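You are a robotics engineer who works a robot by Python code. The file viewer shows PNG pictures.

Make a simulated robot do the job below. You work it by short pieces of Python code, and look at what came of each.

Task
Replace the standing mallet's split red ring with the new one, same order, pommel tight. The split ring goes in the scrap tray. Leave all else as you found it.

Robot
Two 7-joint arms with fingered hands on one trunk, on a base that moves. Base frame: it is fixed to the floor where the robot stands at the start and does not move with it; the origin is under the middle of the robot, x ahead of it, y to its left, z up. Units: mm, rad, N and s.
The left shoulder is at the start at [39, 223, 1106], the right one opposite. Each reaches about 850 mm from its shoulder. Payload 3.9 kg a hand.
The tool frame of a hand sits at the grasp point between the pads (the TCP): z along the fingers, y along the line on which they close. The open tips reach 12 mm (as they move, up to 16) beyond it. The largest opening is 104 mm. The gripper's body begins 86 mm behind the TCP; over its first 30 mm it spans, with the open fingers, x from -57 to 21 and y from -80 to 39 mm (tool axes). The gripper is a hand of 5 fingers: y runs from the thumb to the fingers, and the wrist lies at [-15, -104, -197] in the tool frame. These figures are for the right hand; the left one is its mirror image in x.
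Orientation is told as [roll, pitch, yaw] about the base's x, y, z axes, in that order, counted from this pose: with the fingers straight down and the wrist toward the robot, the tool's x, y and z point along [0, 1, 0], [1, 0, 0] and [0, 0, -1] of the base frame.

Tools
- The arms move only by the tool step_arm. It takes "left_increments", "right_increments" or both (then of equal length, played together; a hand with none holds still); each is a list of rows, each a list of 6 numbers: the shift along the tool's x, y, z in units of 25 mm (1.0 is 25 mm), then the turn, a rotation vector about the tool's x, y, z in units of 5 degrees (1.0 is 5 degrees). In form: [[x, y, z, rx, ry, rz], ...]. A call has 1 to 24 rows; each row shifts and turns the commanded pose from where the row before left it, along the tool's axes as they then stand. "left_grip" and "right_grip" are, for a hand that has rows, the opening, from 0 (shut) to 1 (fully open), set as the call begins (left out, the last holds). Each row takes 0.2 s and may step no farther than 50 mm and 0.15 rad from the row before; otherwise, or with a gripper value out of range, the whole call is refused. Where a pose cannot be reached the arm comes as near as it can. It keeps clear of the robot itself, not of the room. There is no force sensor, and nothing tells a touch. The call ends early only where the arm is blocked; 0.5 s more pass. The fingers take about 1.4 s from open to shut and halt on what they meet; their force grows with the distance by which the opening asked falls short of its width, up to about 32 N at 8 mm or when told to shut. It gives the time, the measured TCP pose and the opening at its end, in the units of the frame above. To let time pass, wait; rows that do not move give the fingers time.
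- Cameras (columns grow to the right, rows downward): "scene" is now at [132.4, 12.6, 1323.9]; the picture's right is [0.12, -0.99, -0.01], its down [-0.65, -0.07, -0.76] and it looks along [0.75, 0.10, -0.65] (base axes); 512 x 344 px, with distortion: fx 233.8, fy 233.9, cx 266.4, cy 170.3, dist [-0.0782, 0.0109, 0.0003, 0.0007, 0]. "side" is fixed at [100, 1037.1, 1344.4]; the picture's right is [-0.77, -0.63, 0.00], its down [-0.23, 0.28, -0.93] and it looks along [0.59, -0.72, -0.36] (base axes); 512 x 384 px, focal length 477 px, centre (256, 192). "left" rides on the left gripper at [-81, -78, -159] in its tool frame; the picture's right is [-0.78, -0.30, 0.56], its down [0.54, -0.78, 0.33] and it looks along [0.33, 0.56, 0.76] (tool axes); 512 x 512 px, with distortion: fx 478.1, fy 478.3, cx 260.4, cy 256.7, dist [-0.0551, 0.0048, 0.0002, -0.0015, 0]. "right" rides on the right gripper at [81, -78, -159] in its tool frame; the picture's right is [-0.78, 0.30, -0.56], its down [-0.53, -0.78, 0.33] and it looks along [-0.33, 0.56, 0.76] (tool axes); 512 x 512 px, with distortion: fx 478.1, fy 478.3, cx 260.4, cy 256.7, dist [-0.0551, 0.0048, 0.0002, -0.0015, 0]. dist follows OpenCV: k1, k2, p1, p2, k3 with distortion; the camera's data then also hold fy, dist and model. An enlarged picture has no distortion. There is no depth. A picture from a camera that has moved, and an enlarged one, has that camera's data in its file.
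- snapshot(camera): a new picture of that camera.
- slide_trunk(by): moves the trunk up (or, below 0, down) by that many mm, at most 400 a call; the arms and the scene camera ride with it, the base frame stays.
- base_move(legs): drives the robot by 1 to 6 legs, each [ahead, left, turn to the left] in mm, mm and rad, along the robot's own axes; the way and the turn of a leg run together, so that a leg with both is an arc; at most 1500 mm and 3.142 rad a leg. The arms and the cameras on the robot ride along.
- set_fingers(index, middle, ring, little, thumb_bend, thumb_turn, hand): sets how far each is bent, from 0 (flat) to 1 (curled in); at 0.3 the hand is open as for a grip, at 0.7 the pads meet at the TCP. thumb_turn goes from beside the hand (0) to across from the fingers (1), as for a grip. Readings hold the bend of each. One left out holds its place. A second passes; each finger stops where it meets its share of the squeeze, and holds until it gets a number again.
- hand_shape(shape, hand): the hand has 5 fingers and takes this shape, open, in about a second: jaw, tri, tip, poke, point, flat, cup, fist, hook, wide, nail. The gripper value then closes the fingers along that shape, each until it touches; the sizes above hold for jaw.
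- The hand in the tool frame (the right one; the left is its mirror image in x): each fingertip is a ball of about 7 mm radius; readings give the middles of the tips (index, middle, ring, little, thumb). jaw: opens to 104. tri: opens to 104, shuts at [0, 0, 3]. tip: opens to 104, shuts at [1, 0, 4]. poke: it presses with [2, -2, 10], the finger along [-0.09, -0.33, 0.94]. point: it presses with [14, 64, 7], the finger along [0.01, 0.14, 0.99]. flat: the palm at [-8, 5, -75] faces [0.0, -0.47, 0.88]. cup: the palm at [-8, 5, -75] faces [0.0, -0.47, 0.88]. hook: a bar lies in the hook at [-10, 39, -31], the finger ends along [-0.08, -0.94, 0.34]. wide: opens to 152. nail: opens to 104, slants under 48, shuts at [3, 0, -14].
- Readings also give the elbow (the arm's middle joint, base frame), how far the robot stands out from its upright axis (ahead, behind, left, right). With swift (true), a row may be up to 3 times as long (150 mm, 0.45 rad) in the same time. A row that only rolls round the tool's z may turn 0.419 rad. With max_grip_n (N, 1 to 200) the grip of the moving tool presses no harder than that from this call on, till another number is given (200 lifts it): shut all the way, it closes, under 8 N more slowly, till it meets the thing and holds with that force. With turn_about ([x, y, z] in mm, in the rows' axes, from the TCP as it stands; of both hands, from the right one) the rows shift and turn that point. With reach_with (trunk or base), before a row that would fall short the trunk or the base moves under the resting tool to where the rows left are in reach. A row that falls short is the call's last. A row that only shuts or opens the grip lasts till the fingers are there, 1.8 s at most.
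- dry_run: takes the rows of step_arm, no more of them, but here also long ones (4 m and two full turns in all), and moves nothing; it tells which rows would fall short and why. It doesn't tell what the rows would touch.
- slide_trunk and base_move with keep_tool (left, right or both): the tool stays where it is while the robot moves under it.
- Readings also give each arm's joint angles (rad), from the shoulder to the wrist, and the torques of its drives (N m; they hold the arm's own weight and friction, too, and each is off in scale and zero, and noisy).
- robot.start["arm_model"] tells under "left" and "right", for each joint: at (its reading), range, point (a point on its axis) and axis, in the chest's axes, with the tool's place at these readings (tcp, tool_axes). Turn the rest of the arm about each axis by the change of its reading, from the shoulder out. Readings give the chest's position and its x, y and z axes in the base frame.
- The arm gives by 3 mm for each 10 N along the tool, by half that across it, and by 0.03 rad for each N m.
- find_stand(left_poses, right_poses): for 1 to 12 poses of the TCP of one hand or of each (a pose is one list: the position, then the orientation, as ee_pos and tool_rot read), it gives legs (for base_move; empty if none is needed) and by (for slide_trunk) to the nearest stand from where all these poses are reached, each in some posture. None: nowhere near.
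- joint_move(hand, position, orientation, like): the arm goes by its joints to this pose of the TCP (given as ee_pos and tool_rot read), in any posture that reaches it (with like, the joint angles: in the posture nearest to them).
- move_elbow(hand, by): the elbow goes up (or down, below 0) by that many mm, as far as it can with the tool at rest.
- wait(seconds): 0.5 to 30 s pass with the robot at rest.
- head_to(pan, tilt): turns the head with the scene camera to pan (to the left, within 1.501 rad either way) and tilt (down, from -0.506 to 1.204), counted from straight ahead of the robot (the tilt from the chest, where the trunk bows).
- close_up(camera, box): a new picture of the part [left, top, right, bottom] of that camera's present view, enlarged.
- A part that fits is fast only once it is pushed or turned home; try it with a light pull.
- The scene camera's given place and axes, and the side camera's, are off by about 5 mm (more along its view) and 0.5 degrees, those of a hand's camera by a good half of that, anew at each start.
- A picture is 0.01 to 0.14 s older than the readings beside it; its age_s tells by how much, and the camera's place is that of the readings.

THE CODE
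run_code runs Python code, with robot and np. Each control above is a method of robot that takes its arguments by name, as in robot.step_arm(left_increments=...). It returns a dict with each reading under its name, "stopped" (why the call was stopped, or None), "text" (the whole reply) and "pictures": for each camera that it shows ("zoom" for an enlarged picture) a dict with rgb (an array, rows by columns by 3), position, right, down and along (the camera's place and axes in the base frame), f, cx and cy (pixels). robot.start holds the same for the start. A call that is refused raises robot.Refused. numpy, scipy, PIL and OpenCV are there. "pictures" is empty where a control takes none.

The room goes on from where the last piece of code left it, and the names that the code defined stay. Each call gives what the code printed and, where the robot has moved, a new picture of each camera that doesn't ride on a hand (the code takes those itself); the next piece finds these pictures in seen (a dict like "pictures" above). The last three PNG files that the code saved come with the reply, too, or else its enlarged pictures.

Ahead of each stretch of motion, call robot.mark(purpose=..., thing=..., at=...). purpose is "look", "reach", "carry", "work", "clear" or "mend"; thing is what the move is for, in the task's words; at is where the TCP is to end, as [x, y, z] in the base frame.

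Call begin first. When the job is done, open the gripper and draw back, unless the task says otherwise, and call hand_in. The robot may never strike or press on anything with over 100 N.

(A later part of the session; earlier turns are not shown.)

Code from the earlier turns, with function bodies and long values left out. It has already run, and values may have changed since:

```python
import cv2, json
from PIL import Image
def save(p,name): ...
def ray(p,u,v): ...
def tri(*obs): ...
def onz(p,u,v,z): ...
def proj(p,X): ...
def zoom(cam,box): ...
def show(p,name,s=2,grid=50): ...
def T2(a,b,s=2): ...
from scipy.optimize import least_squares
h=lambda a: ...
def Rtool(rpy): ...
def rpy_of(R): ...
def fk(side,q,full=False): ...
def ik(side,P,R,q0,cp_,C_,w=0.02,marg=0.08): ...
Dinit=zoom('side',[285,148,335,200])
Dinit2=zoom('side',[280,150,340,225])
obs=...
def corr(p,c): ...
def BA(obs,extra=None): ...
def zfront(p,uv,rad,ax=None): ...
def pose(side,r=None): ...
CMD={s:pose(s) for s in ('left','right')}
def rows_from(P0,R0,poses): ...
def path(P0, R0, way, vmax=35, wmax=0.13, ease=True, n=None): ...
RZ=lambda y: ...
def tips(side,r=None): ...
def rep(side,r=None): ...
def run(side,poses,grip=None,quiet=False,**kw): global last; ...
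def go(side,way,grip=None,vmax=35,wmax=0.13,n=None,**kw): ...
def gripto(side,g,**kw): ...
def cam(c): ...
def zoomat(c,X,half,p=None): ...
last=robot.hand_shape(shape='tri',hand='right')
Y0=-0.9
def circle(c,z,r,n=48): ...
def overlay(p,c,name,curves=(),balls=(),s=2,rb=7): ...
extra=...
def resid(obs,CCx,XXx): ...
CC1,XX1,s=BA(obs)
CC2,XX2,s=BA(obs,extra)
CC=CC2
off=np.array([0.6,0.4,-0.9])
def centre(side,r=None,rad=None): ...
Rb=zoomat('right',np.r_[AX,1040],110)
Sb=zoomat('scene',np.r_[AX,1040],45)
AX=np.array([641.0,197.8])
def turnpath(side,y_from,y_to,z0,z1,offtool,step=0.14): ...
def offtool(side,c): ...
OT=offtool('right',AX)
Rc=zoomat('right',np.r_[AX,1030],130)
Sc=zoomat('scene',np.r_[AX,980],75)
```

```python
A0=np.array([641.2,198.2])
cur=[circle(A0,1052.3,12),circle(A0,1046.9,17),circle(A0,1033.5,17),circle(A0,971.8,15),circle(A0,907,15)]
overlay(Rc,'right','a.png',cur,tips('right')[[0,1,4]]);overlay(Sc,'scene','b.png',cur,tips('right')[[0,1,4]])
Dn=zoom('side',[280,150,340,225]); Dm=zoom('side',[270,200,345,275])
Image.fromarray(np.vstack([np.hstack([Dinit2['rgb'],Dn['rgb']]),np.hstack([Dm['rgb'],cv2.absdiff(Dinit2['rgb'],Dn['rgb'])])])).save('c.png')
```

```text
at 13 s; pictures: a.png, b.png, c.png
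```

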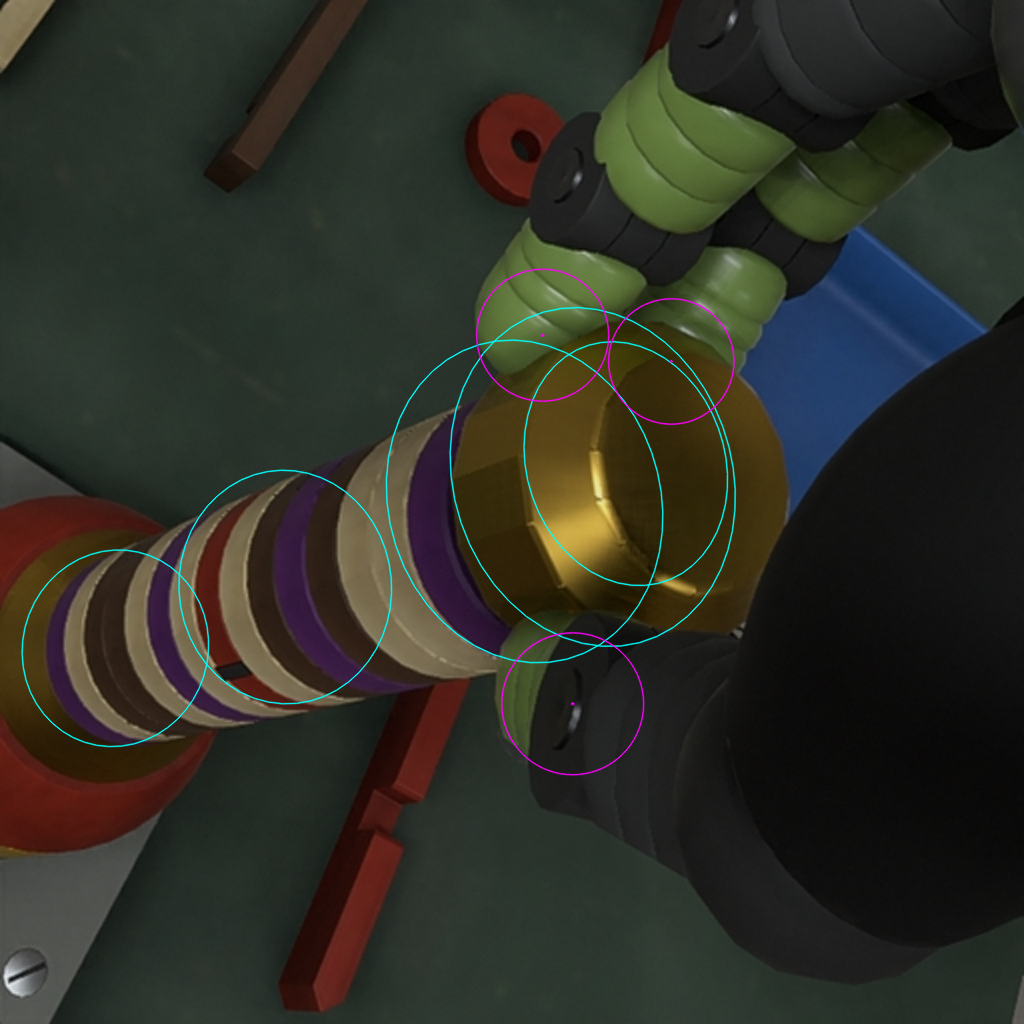

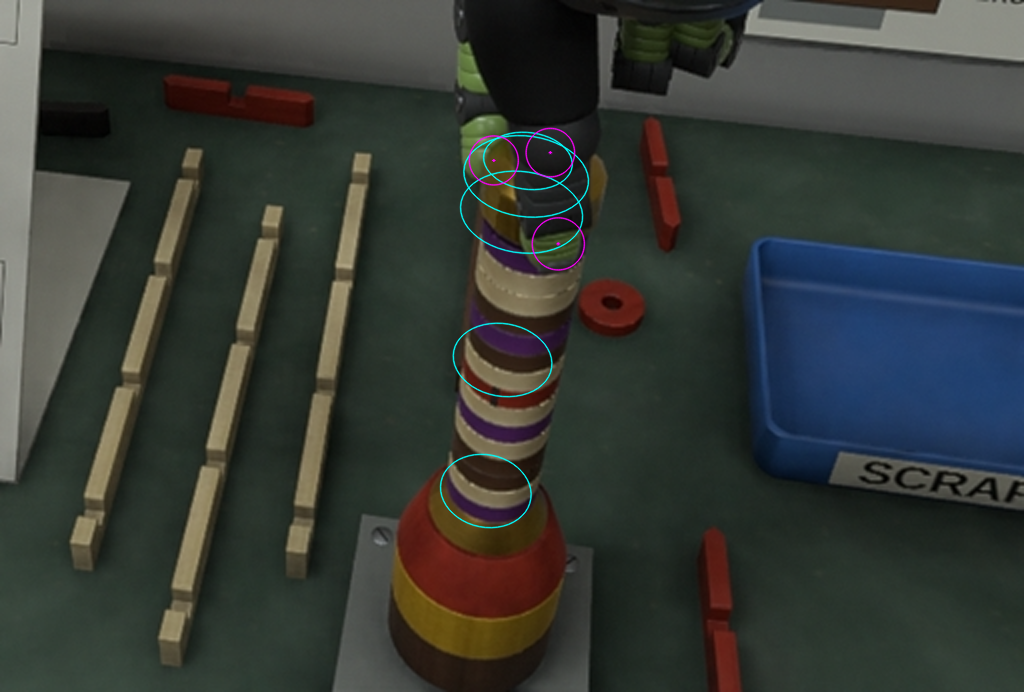

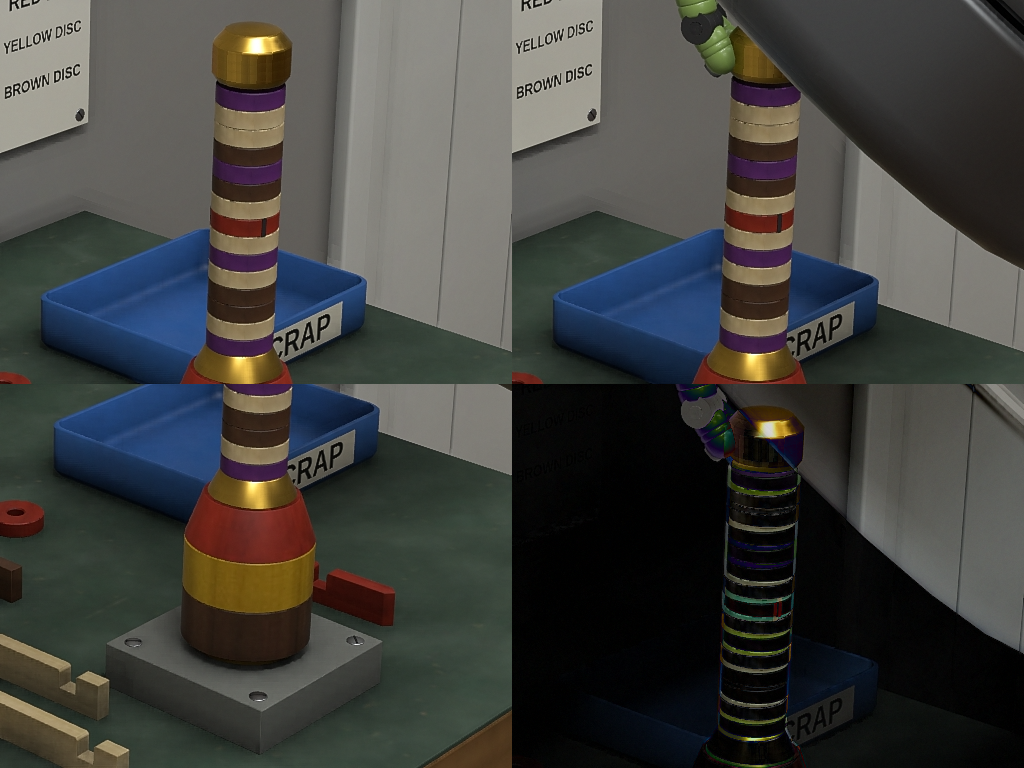

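```python
def facet(p,c,uvs,z,rad=17):
    q=corr(p,CC[c]);P=np.array([onz(q,*h(uv),z) for uv in uvs])[:,:2]
    cen=least_squares(lambda c_:np.r_[np.linalg.norm(P-c_,axis=1)-rad,0.01*(c_-AX)],AX).x
    d=np.diff(P,axis=0)
    return cen.round(1),np.degrees(np.arctan2(*(P-cen).T[::-1])).round(1),np.linalg.norm(d,axis=1).round(1),np.degrees(np.arctan2(d[:,1],d[:,0])).round(1)
print(facet(Rb,'right',[(428,405),(415,480),(418,565),(460,627)],1046.9))
print(facet(Rc,'right',[(538,398),(522,460),(530,522),(563,587)],1046.9))
Rd=zoom('right',[200,270,360,430]);show(Rd,'a.png')
print(proj(corr(cam('right'),CC['right']),np.r_[AX,1045]))
```

```text
(array([639.6, 196.2]), array([ 37.5,  59.6,  82.6, 102.9]), array([6.5, 6.9, 6.1]), array([ 140.6,  154.2, -168.7]))
(array([643.9, 190.5]), array([ 87.8, 110.7, 130.7, 154.6]), array([6.7, 6. , 7. ]), array([-173.2, -148.7, -125.7]))
[[248.903 350.075]]
at 13 s; pictures: a.png
```

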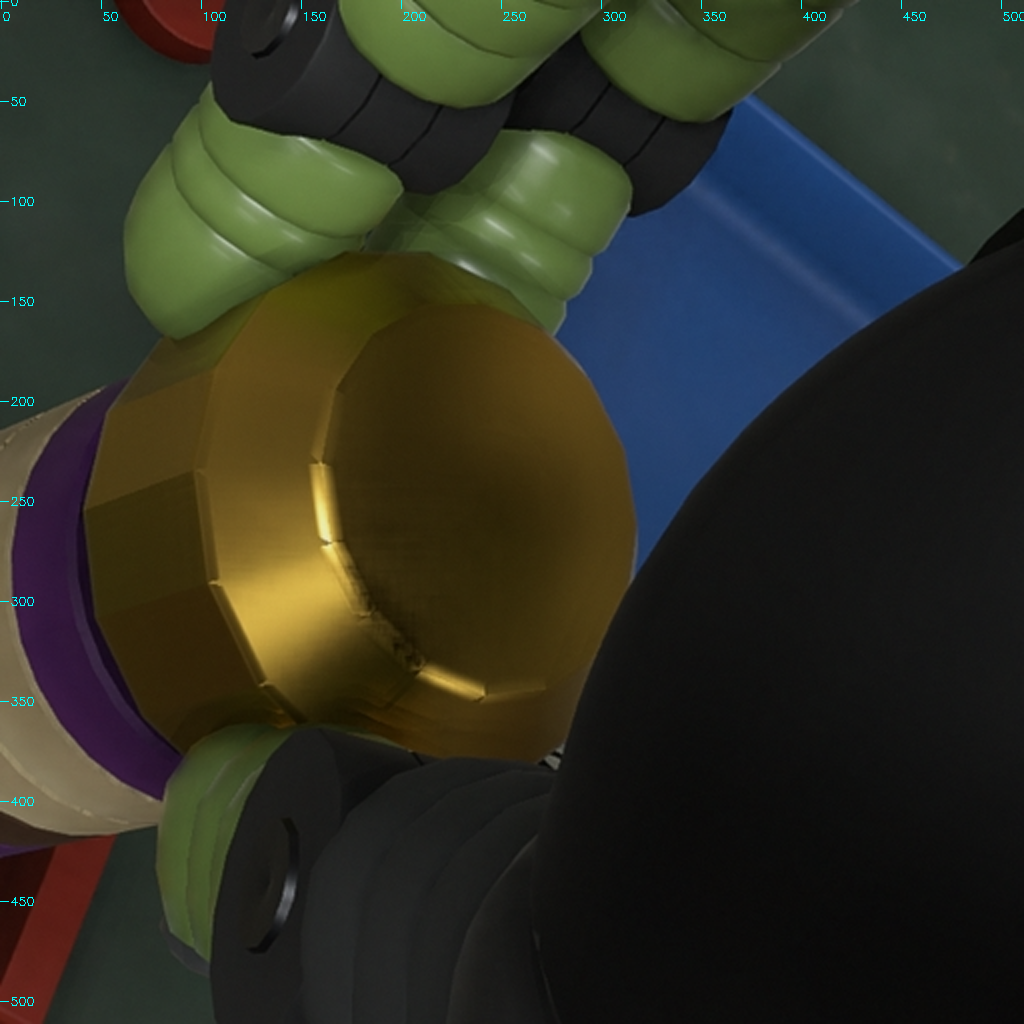

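```python
OT=np.array([1.5,0.9])
run('right',turnpath('right',0.0,0.7,1042.6,1042.8,OT,0.12),grip=0,max_grip_n=8);print(centre('right'),last['right_joint torques'])
Rc=zoomat('right',np.r_[AX,1030],130);overlay(Rc,'right','a.png',cur,tips('right')[[0,1,4]])
Sc=zoomat('scene',np.r_[AX,980],75);overlay(Sc,'scene','b.png',cur,tips('right')[[0,1,4]])
```

```text
right t 15.4 stop None pos [ 639.3  199.6 1043.6] rot [0.008, -0.001, 0.702] err [-1.4  0.1  0.8] [0.007 0.004 0.002] w 22.7
   tips [[9.7, 17.4, 4.4], [-8.2, 18.0, 3.8], [-24.4, -4.4, -66.1], [-37.1, -5.6, -70.8], [1.8, -22.1, 3.1]] q [2.157, 0.595, -1.71, 1.937, 1.59, -1.037, 0.721]
(array([638.27, 198.93]), np.float64(20.95), array([1039.3, 1039.8, 1040.5])) [15.03, -1.35, 5.39, -4.87, -0.5, 0.6, 0.01]
at 15 s; pictures: scene, side, a.png, b.png
```

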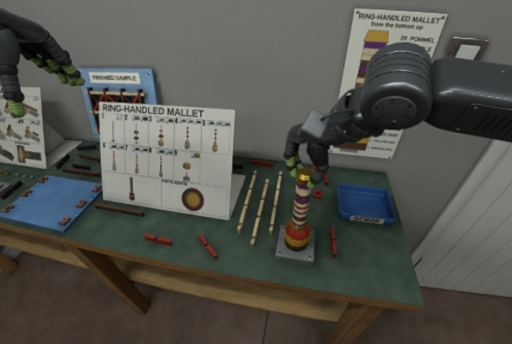

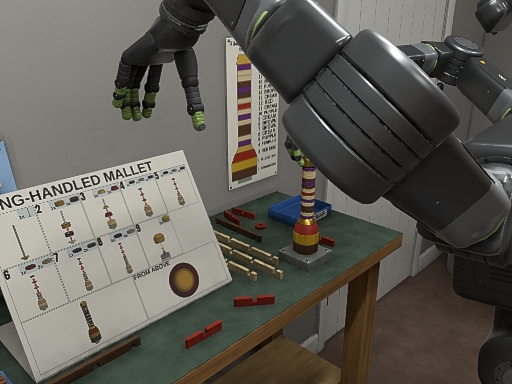

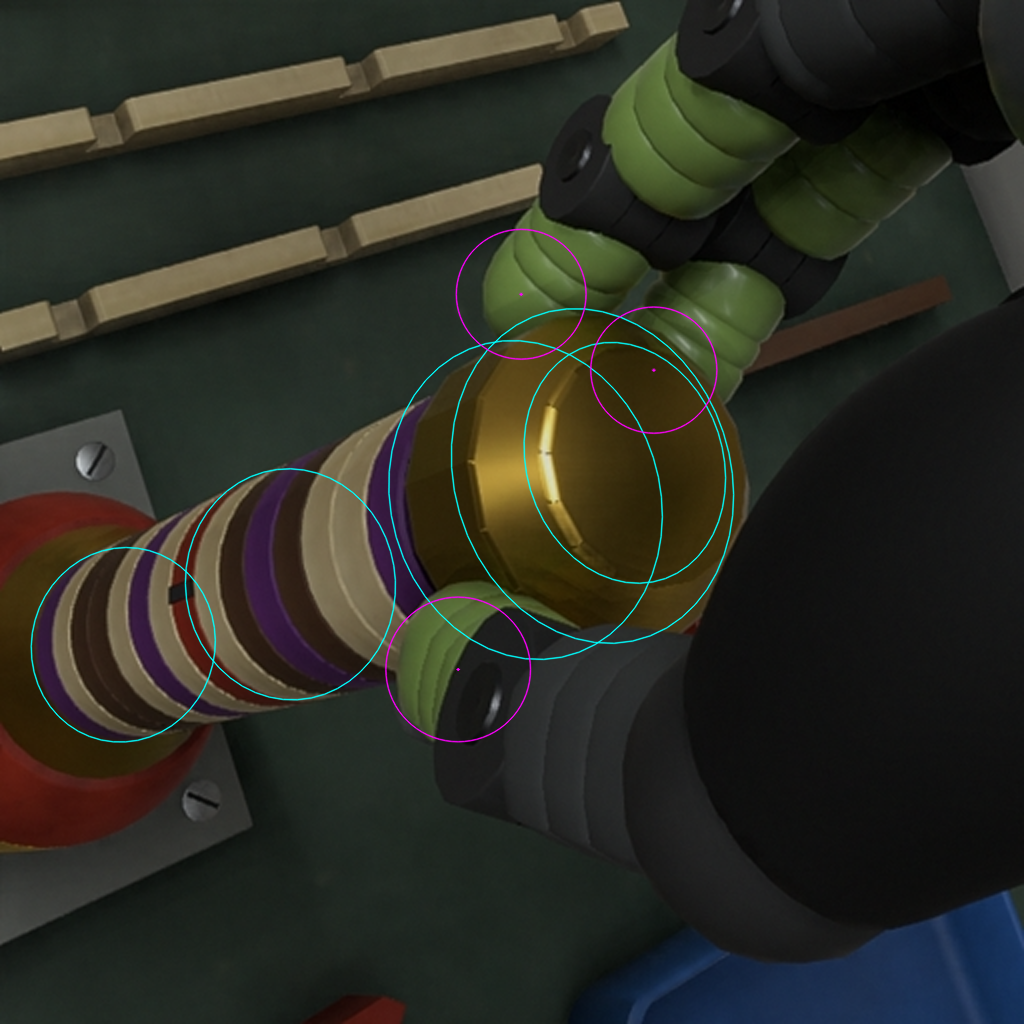

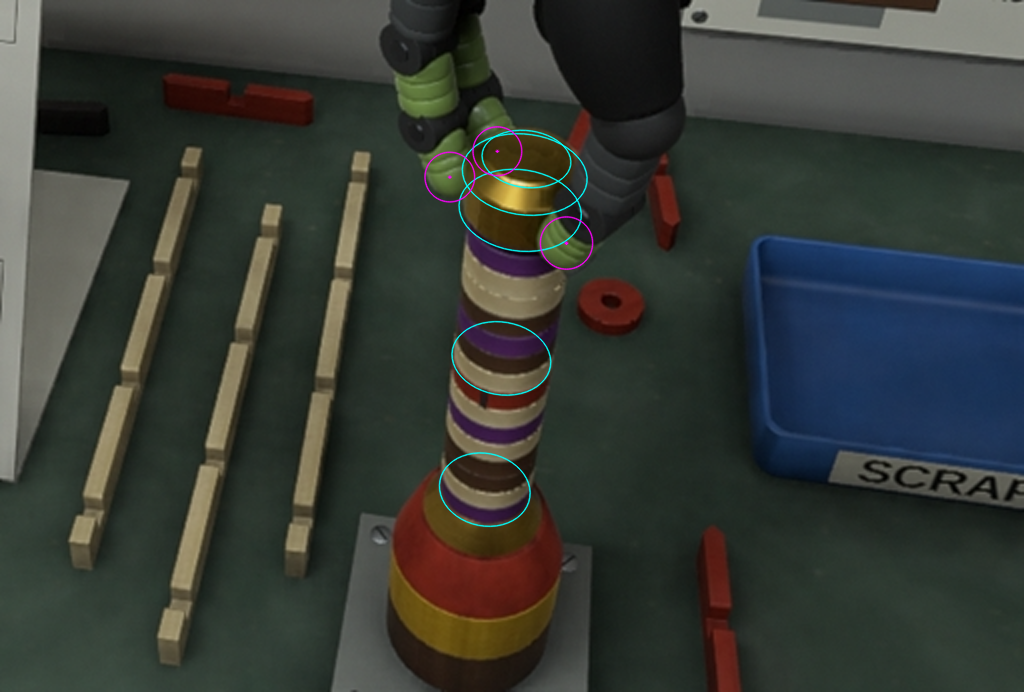

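```python
OT=np.array([0.3,0.9])
run('right',turnpath('right',0.7,2.4,1042.8,1043.4,OT,0.14));print(centre('right'),last['right_joint torques'])
gripto('right',0.46)
Rc=zoomat('right',np.r_[AX,1030],100);overlay(Rc,'right','a.png',cur,tips('right')[[0,1,4]])
Sc=zoomat('scene',np.r_[AX,1020],42);overlay(Sc,'scene','b.png',cur,[])
Dn=zoom('side',[285,148,335,200]);Image.fromarray(np.hstack([Dinit['rgb'],Dn['rgb']])).save('c.png')
```

```text
right t 18.8 stop None pos [ 639.6  197.9 1042.8] rot [-0.006, -0.006, 2.404] err [-0.5 -0.3 -0.6] [0.008 0.    0.004] w 23.3
   tips [[9.5, 15.7, 4.8], [-8.2, 17.5, 4.6], [-24.4, -4.4, -66.1], [-37.1, -5.6, -70.8], [-0.5, -23.4, 3.2]] q [1.826, 0.318, -1.367, 1.234, 2.283, -1.73, -1.321]
(array([642.22, 197.29]), np.float64(21.05), array([1038. , 1038.4, 1039.5])) [17.85, -1.33, 4.68, -2.84, 0.33, 0.3, -0.09]
right t 20.5 stop None pos [ 640.4  197.7 1042.1] rot [-0.004, -0.006, 2.402] err [ 0.3 -0.5 -1.3] [0.007 0.002 0.002] w 47.7
   tips [[8.8, 30.5, 3.7], [-7.8, 30.8, 3.8], [-25.5, -7.4, -56.1], [-36.0, -8.1, -62.8], [-1.3, -32.3, 3.5]] q [1.824, 0.318, -1.368, 1.237, 2.283, -1.726, -1.319]
at 21 s; pictures: scene, side, a.png, b.png, c.png
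```

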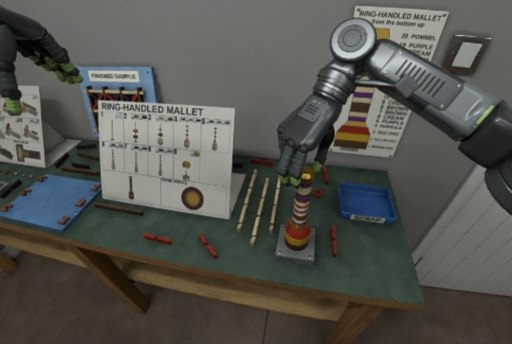

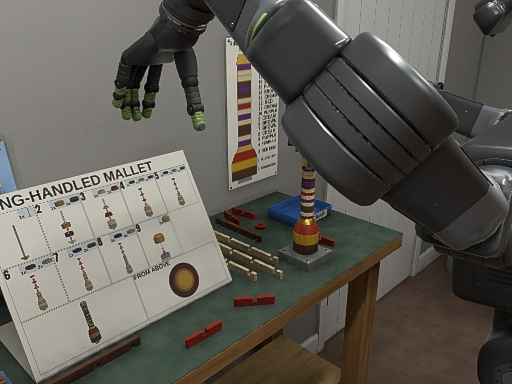

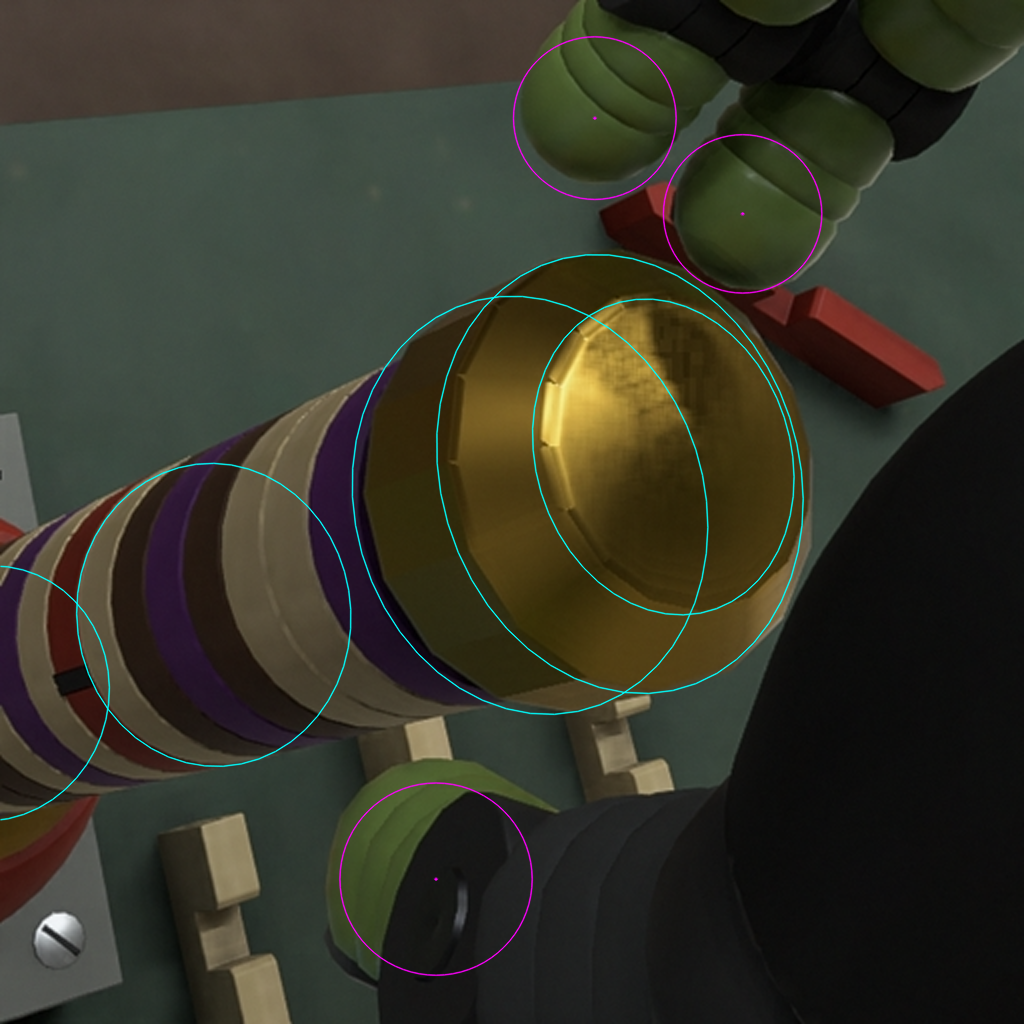

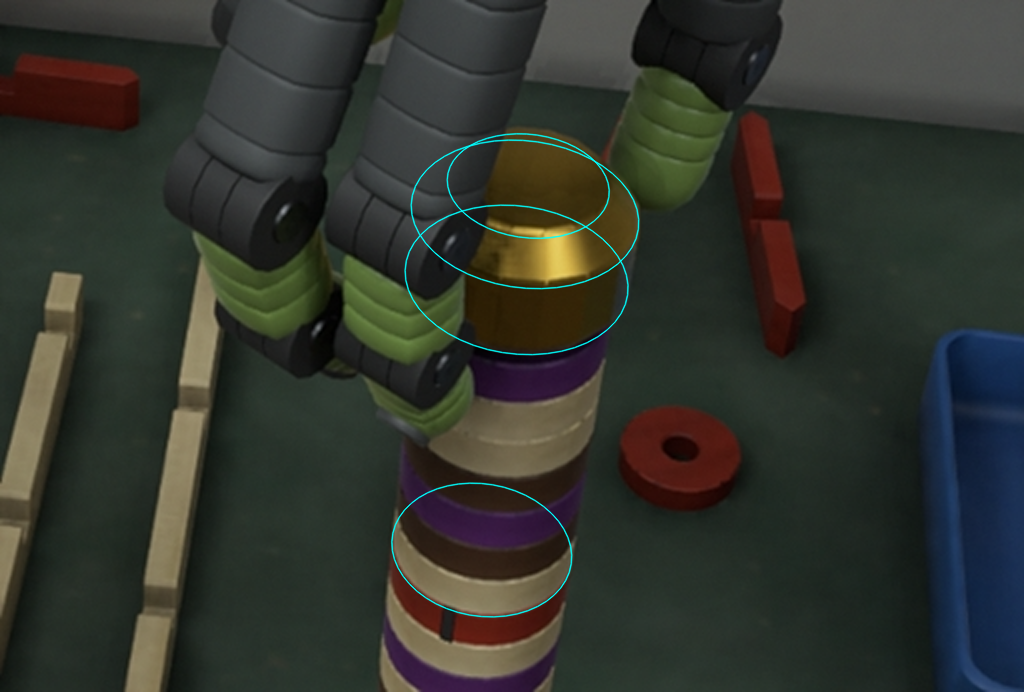

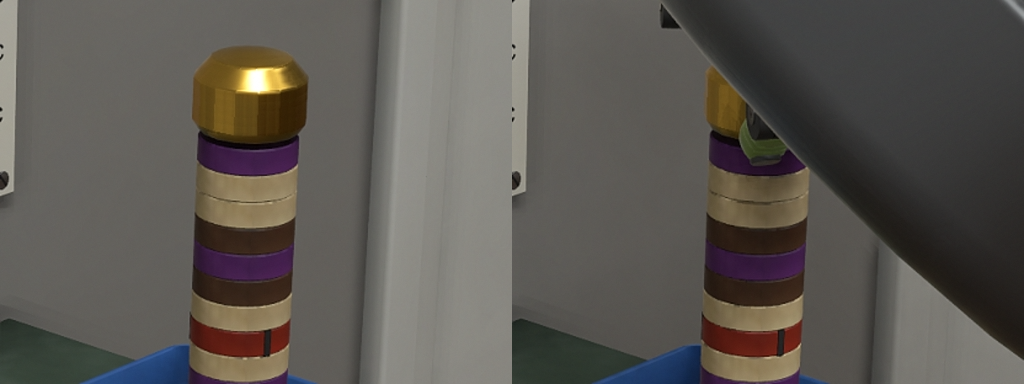

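```python
def roll(side,y_from,y_to,step=0.27,grip=None,**kw):
    N=int(np.ceil(abs(y_to-y_from)/step))+1;w=np.ones(N);w[0]=w[-1]=0.5
    s=np.cumsum(w)/w.sum();P=CMD[side][0]
    return run(side,[(P,RZ(y_from+f*(y_to-y_from))) for f in s],grip,**kw)
_rows_from=rows_from
def rows_from(P0,R0,poses):
    return [[0.0 if abs(x)<1e-7 else x for x in r] for r in _rows_from(P0,R0,poses)]
def pommel_look(name):
    S=zoomat('scene',np.r_[AX,1030],42);overlay(S,'scene',name,cur,[]);return S
Y1=2.4
roll('right',Y1,Y0)
Sp1=pommel_look('a.png')
Dn=zoom('side',[285,148,335,200])
gripto('right',0,max_grip_n=8);print(centre('right'))
OT=offtool('right',centre('right')[0]);print(OT)
run('right',turnpath('right',Y0,Y1,1043.4,1044.6,OT,0.145));print(centre('right'),last['right_joint torques'])
Rc=zoomat('right',np.r_[AX,1030],100);overlay(Rc,'right','b.png',cur,tips('right')[[0,1,4]])
Dn2=zoom('side',[285,148,335,200]);Image.fromarray(np.hstack([Dinit['rgb'][:,130:380],Dn['rgb'][:,130:380],Dn2['rgb'][:,130:380]])).resize((1500,768),Image.BICUBIC).save('c.png')
```

```text
right t 23.8 stop None pos [ 638.7  197.1 1042.4] rot [-0.001, -0.002, -0.899] err [-1.4 -1.1 -1. ] [-0.002 -0.     0.001] w 47.7
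   tips [[8.8, 30.5, 3.7], [-7.8, 30.8, 3.8], [-25.4, -6.6, -55.0], [-36.7, -7.6, -61.6], [-1.3, -32.3, 3.5]] q [2.368, 0.096, -1.925, 1.672, 1.765, -1.714, 2.276]
right t 25.6 stop None pos [ 638.8  197.2 1042.3] rot [-0.001, -0.001, -0.898] err [-1.3 -1.  -1.1] [-0.001  0.     0.002] w 23.1
   tips [[9.3, 18.7, 5.7], [-7.9, 19.3, 3.9], [-24.9, -6.7, -59.8], [-35.9, -7.0, -65.7], [0.5, -23.0, 3.3]] q [2.367, 0.096, -1.925, 1.672, 1.763, -1.712, 2.272]
(array([638.1 , 198.07]), np.float64(21.89), array([1036.6, 1038.4, 1039. ]))
[0.005 1.117]
right t 31.5 stop None pos [ 640.   198.3 1043.9] rot [0.001, -0.003, 2.396] err [-0.2 -0.3 -0.7] [ 0.001  0.003 -0.004] w 23.9
   tips [[9.1, 17.6, 4.6], [-7.9, 19.3, 3.9], [-25.4, -3.4, -65.3], [-37.6, -4.3, -69.9], [-0.1, -21.2, 3.3]] q [1.833, 0.314, -1.395, 1.225, 2.297, -1.719, -1.326]
(array([641.18, 198.96]), np.float64(20.81), array([1039.4, 1040.1, 1040.5])) [20.33, -1.01, 6.39, -3.15, 0.86, 0.27, -0.04]
at 32 s; pictures: scene, side, a.png, b.png, c.png
```

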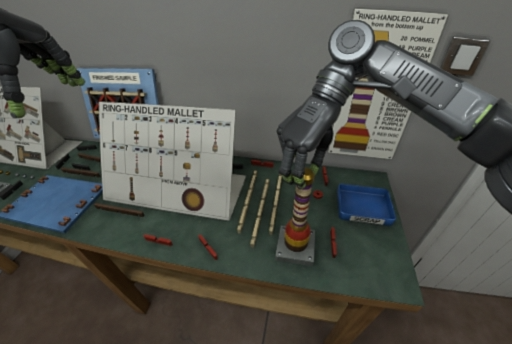

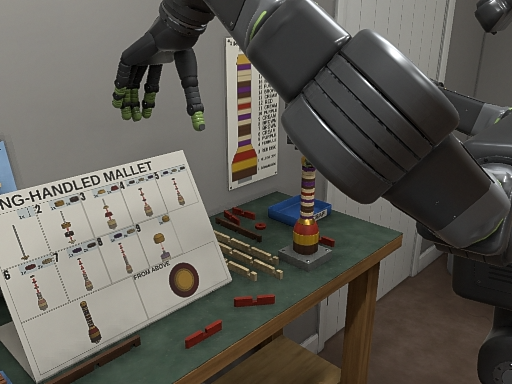

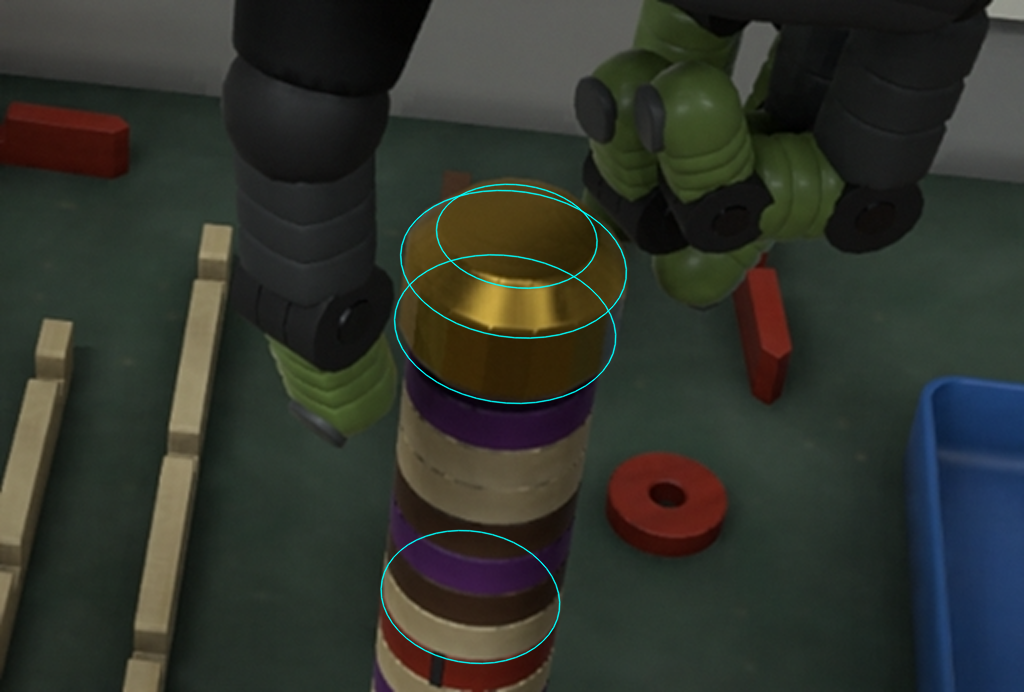

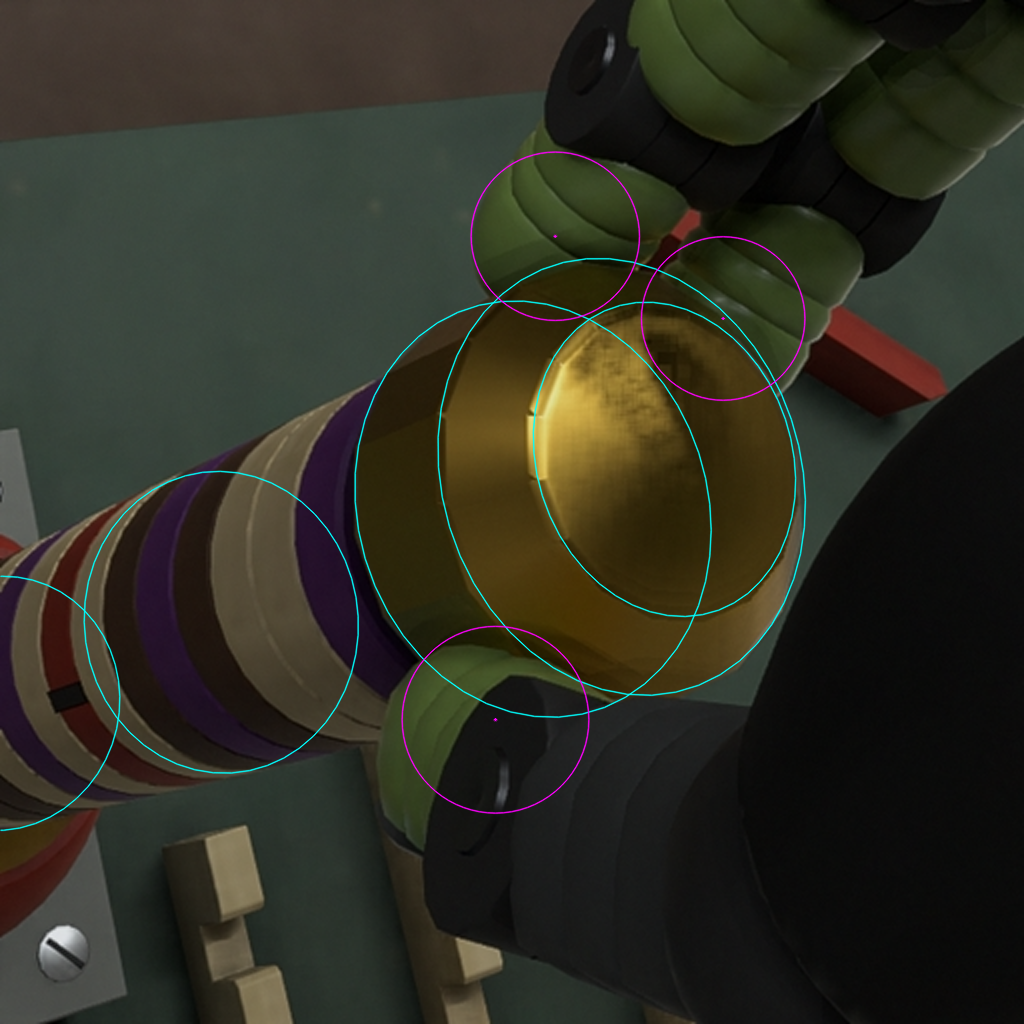

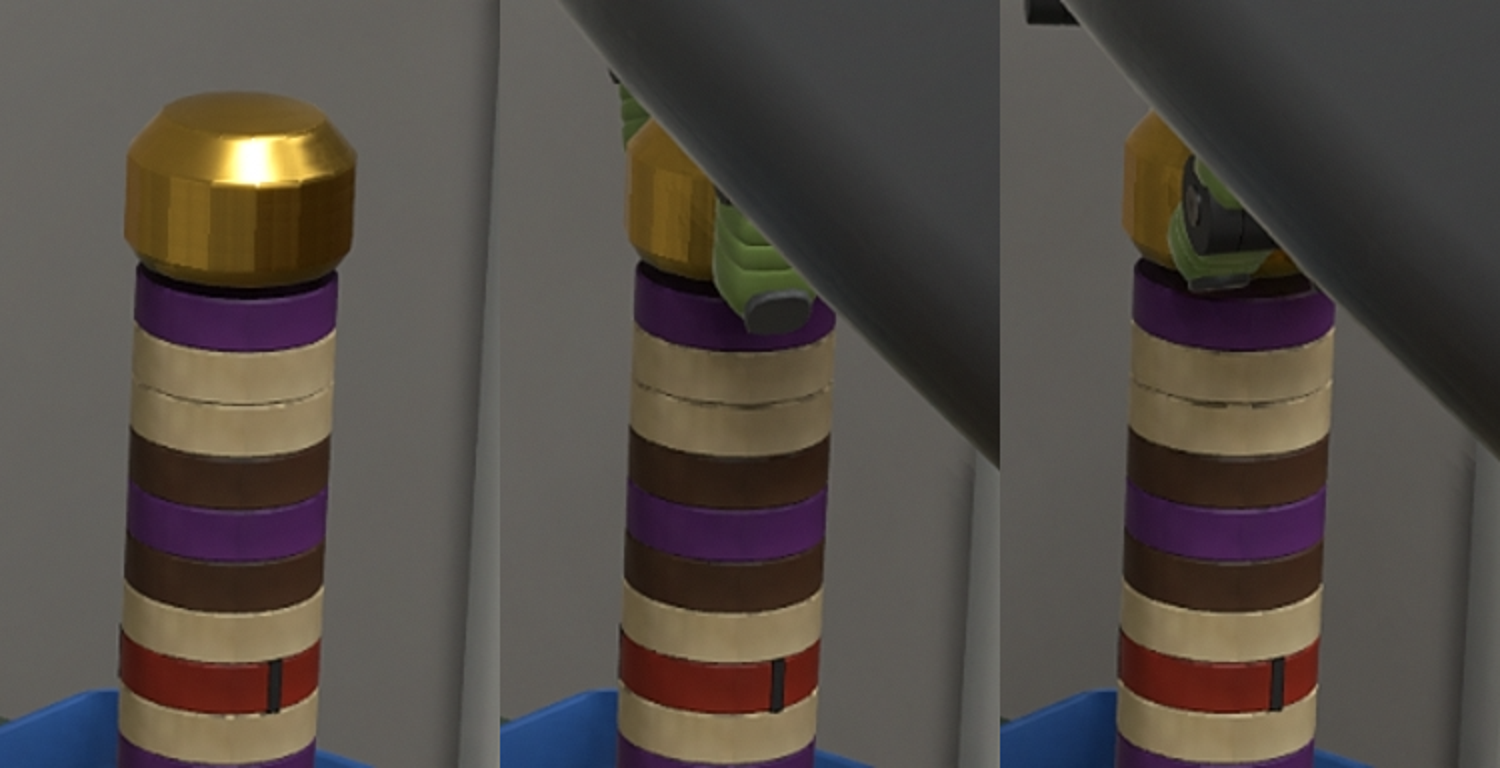

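```python
def sidecmp(name,*ims):
    Image.fromarray(np.hstack([i['rgb'][:,130:380] for i in ims])).resize((500*len(ims),768),Image.BICUBIC).save(name)
def sidez(): return zoom('side',[285,148,335,200])
P,R=CMD['right'];run('right',[(P+[0,0,1.5],R),(P+[0,0,3],R)])
Dn3=sidez();sidecmp('c.png',Dinit,Dn2,Dn3);print(last['right_joint torques'])
```

```text
right t 32.0 stop None pos [ 639.6  198.  1044.2] rot [0.004, -0.001, 2.394] err [-0.6 -0.6 -3.4] [-0.002  0.003 -0.006] w 23.9
   tips [[9.1, 17.6, 4.6], [-7.9, 19.3, 3.9], [-25.4, -3.4, -65.3], [-37.6, -4.3, -69.9], [-0.1, -21.2, 3.3]] q [1.833, 0.314, -1.393, 1.229, 2.297, -1.719, -1.325]
[22.51, -0.27, 7.09, -2.6, 1.23, 0.18, 0.09]
at 32 s; pictures: scene, side, c.png
```

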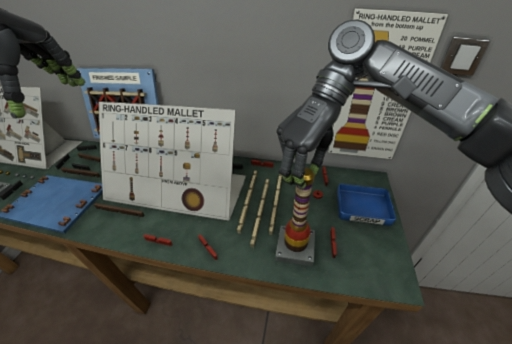

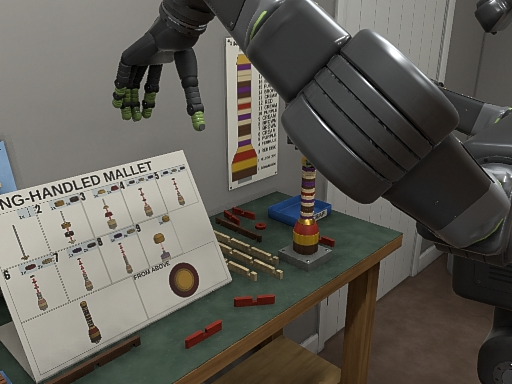

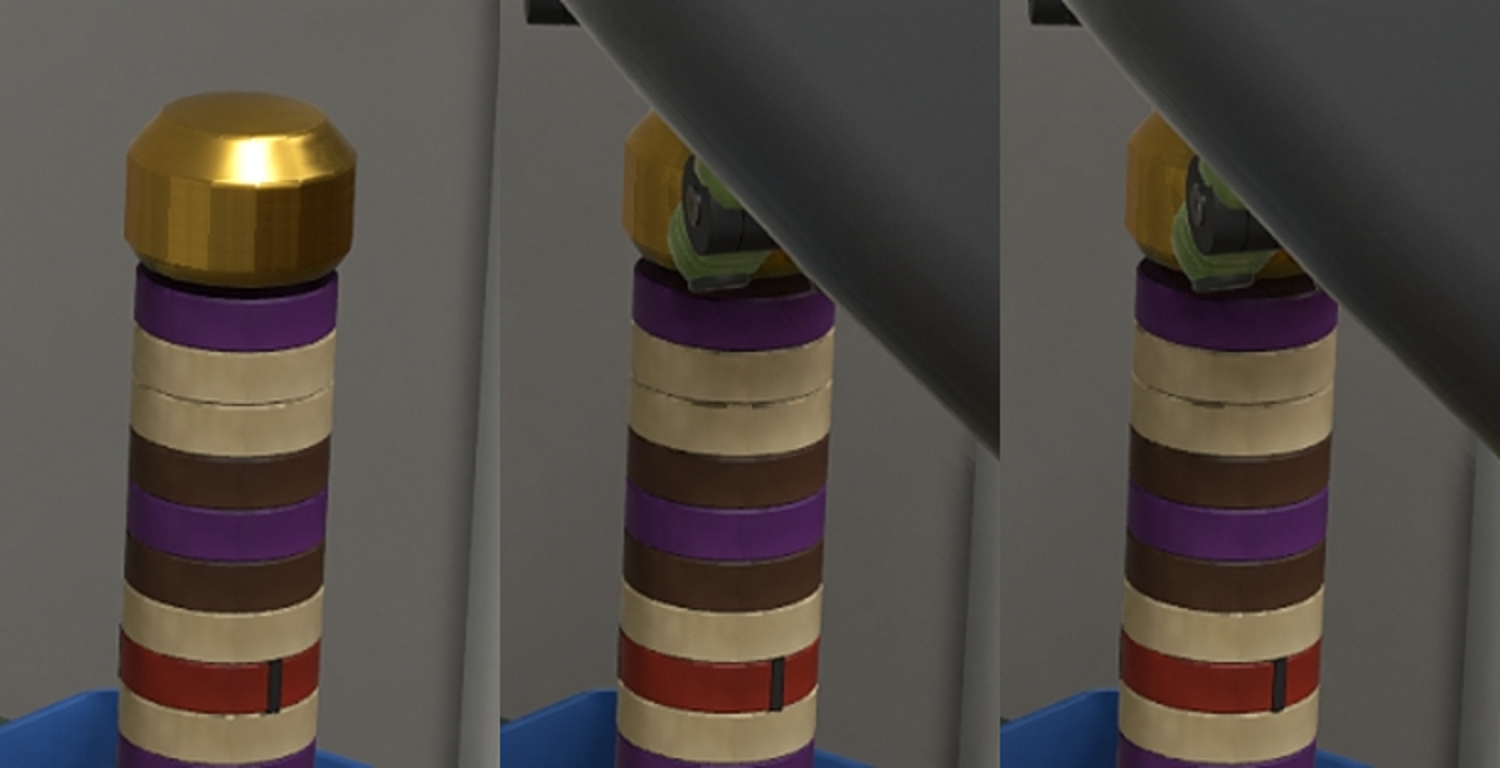

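```python
def unscrew_cycle(zg,pull=2.8):
    P=np.r_[AX+[0.6,0.6],zg]
    run('right',[(P,RZ(Y1))]*3,grip=0.46,quiet=True)
    roll('right',Y1,Y0,quiet=True);D=sidez()
    gripto('right',0,max_grip_n=8);c=centre('right');print(c)
    z0=pose('right')[0][2]
    OT=np.array([0.3,1.0])
    ps=turnpath('right',Y0,Y1,zg,zg+0.9,OT,0.148)
    ps=[(p+[0,0,pull*np.clip((i-(len(ps)-7))/5,0,1)],r_) for i,(p,r_) in enumerate(ps)]
    print(len(ps))
    run('right',ps);print(centre('right'),last['right_joint torques'],'rise',pose('right')[0][2]-z0)
    return D,sidez()
Da,Db=unscrew_cycle(1045.0);sidecmp('c.png',Dinit,Da,Db)
```

```text
right t 37.8 stop None pos [ 640.7  198.8 1045. ] rot [0.004, 0.003, -0.899] err [-0.9  0.4  0. ] [ 0.005 -0.001  0.001] w 24.2
   tips [[8.7, 18.1, 5.1], [-9.1, 20.2, 3.4], [-24.8, -6.8, -57.6], [-36.2, -7.4, -64.1], [0.4, -21.7, 2.8]] q [2.396, 0.084, -1.96, 1.662, 1.794, -1.676, 2.262]
(array([638.54, 197.52]), np.float64(21.56), array([1039.9, 1041.5, 1042.3]))
25
right t 43.8 stop None pos [ 640.6  197.1 1046.9] rot [-0.002, -0.008, 2.403] err [ 0.5 -1.2 -1.8] [0.007 0.005 0.003] w 22.7
   tips [[8.7, 16.6, 3.9], [-8.3, 20.4, 3.1], [-24.8, -4.1, -65.1], [-36.7, -6.8, -71.1], [0.4, -21.7, 2.8]] q [1.847, 0.314, -1.393, 1.22, 2.309, -1.728, -1.333]
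(array([643.84, 199.68]), np.float64(21.5), array([1043.1, 1044. , 1043.9])) [20.85, -0.9, 6.51, -3.08, 1.02, 0.28, -0.03] rise 1.900000000000091
at 44 s; pictures: scene, side, c.png
```

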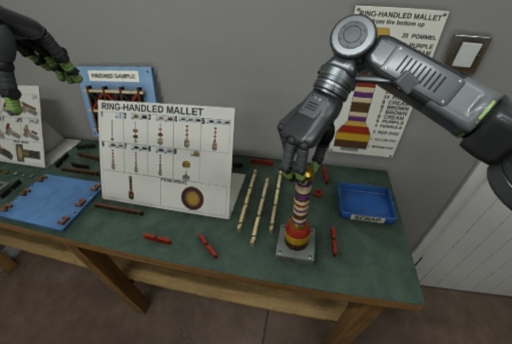

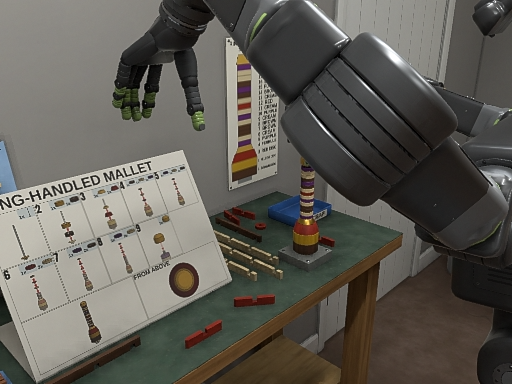

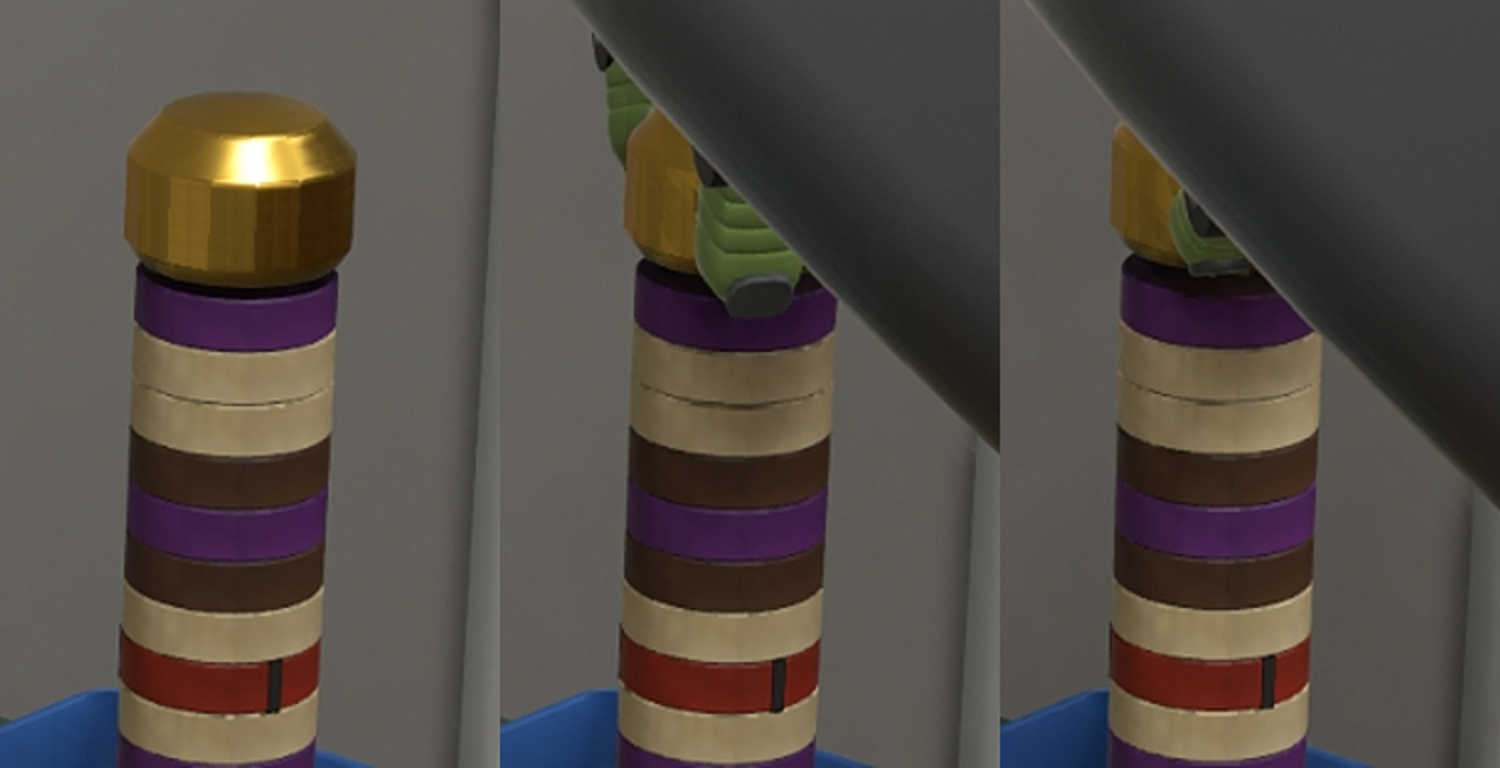

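```python
Y0=-0.85;Y1b=2.4
Da,Db=unscrew_cycle(1045.8,pull=3.2);sidecmp('c.png',Dinit,Da,Db)
Rc=zoomat('right',np.r_[AX,1030],100);overlay(Rc,'right','b.png',cur,tips('right')[[0,1,4]])
```

```text
right t 50.0 stop None pos [ 639.5  196.5 1046. ] rot [0.003, 0.0, -0.85] err [-2.1 -1.9  0.2] [ 0.002 -0.002  0.   ] w 28.1
   tips [[8.3, 20.3, 2.9], [-8.1, 19.3, 4.1], [-24.9, -7.0, -59.8], [-35.2, -6.9, -67.3], [0.4, -20.8, 2.6]] q [2.423, 0.096, -1.976, 1.693, 1.791, -1.637, 2.225]
(array([640.7, 197.1]), np.float64(21.16), array([1043.1, 1041.9, 1043.4]))
24
right t 55.2 stop None pos [ 640.7  196.5 1047.6] rot [-0.001, -0.006, 2.405] err [ 0.6 -1.8 -2.3] [0.005 0.004 0.005] w 25.5
   tips [[9.0, 19.2, 4.0], [-8.1, 19.3, 4.1], [-25.3, -4.0, -65.8], [-37.0, -4.1, -70.7], [-0.6, -20.8, 2.8]] q [1.847, 0.319, -1.412, 1.222, 2.318, -1.719, -1.347]
(array([640.37, 196.35]), np.float64(20.95), array([1043.7, 1043.6, 1044.7])) [20.63, -0.84, 6.24, -3.12, 0.93, 0.12, -0.02] rise 1.599999999999909
at 55 s; pictures: scene, side, c.png, b.png
```

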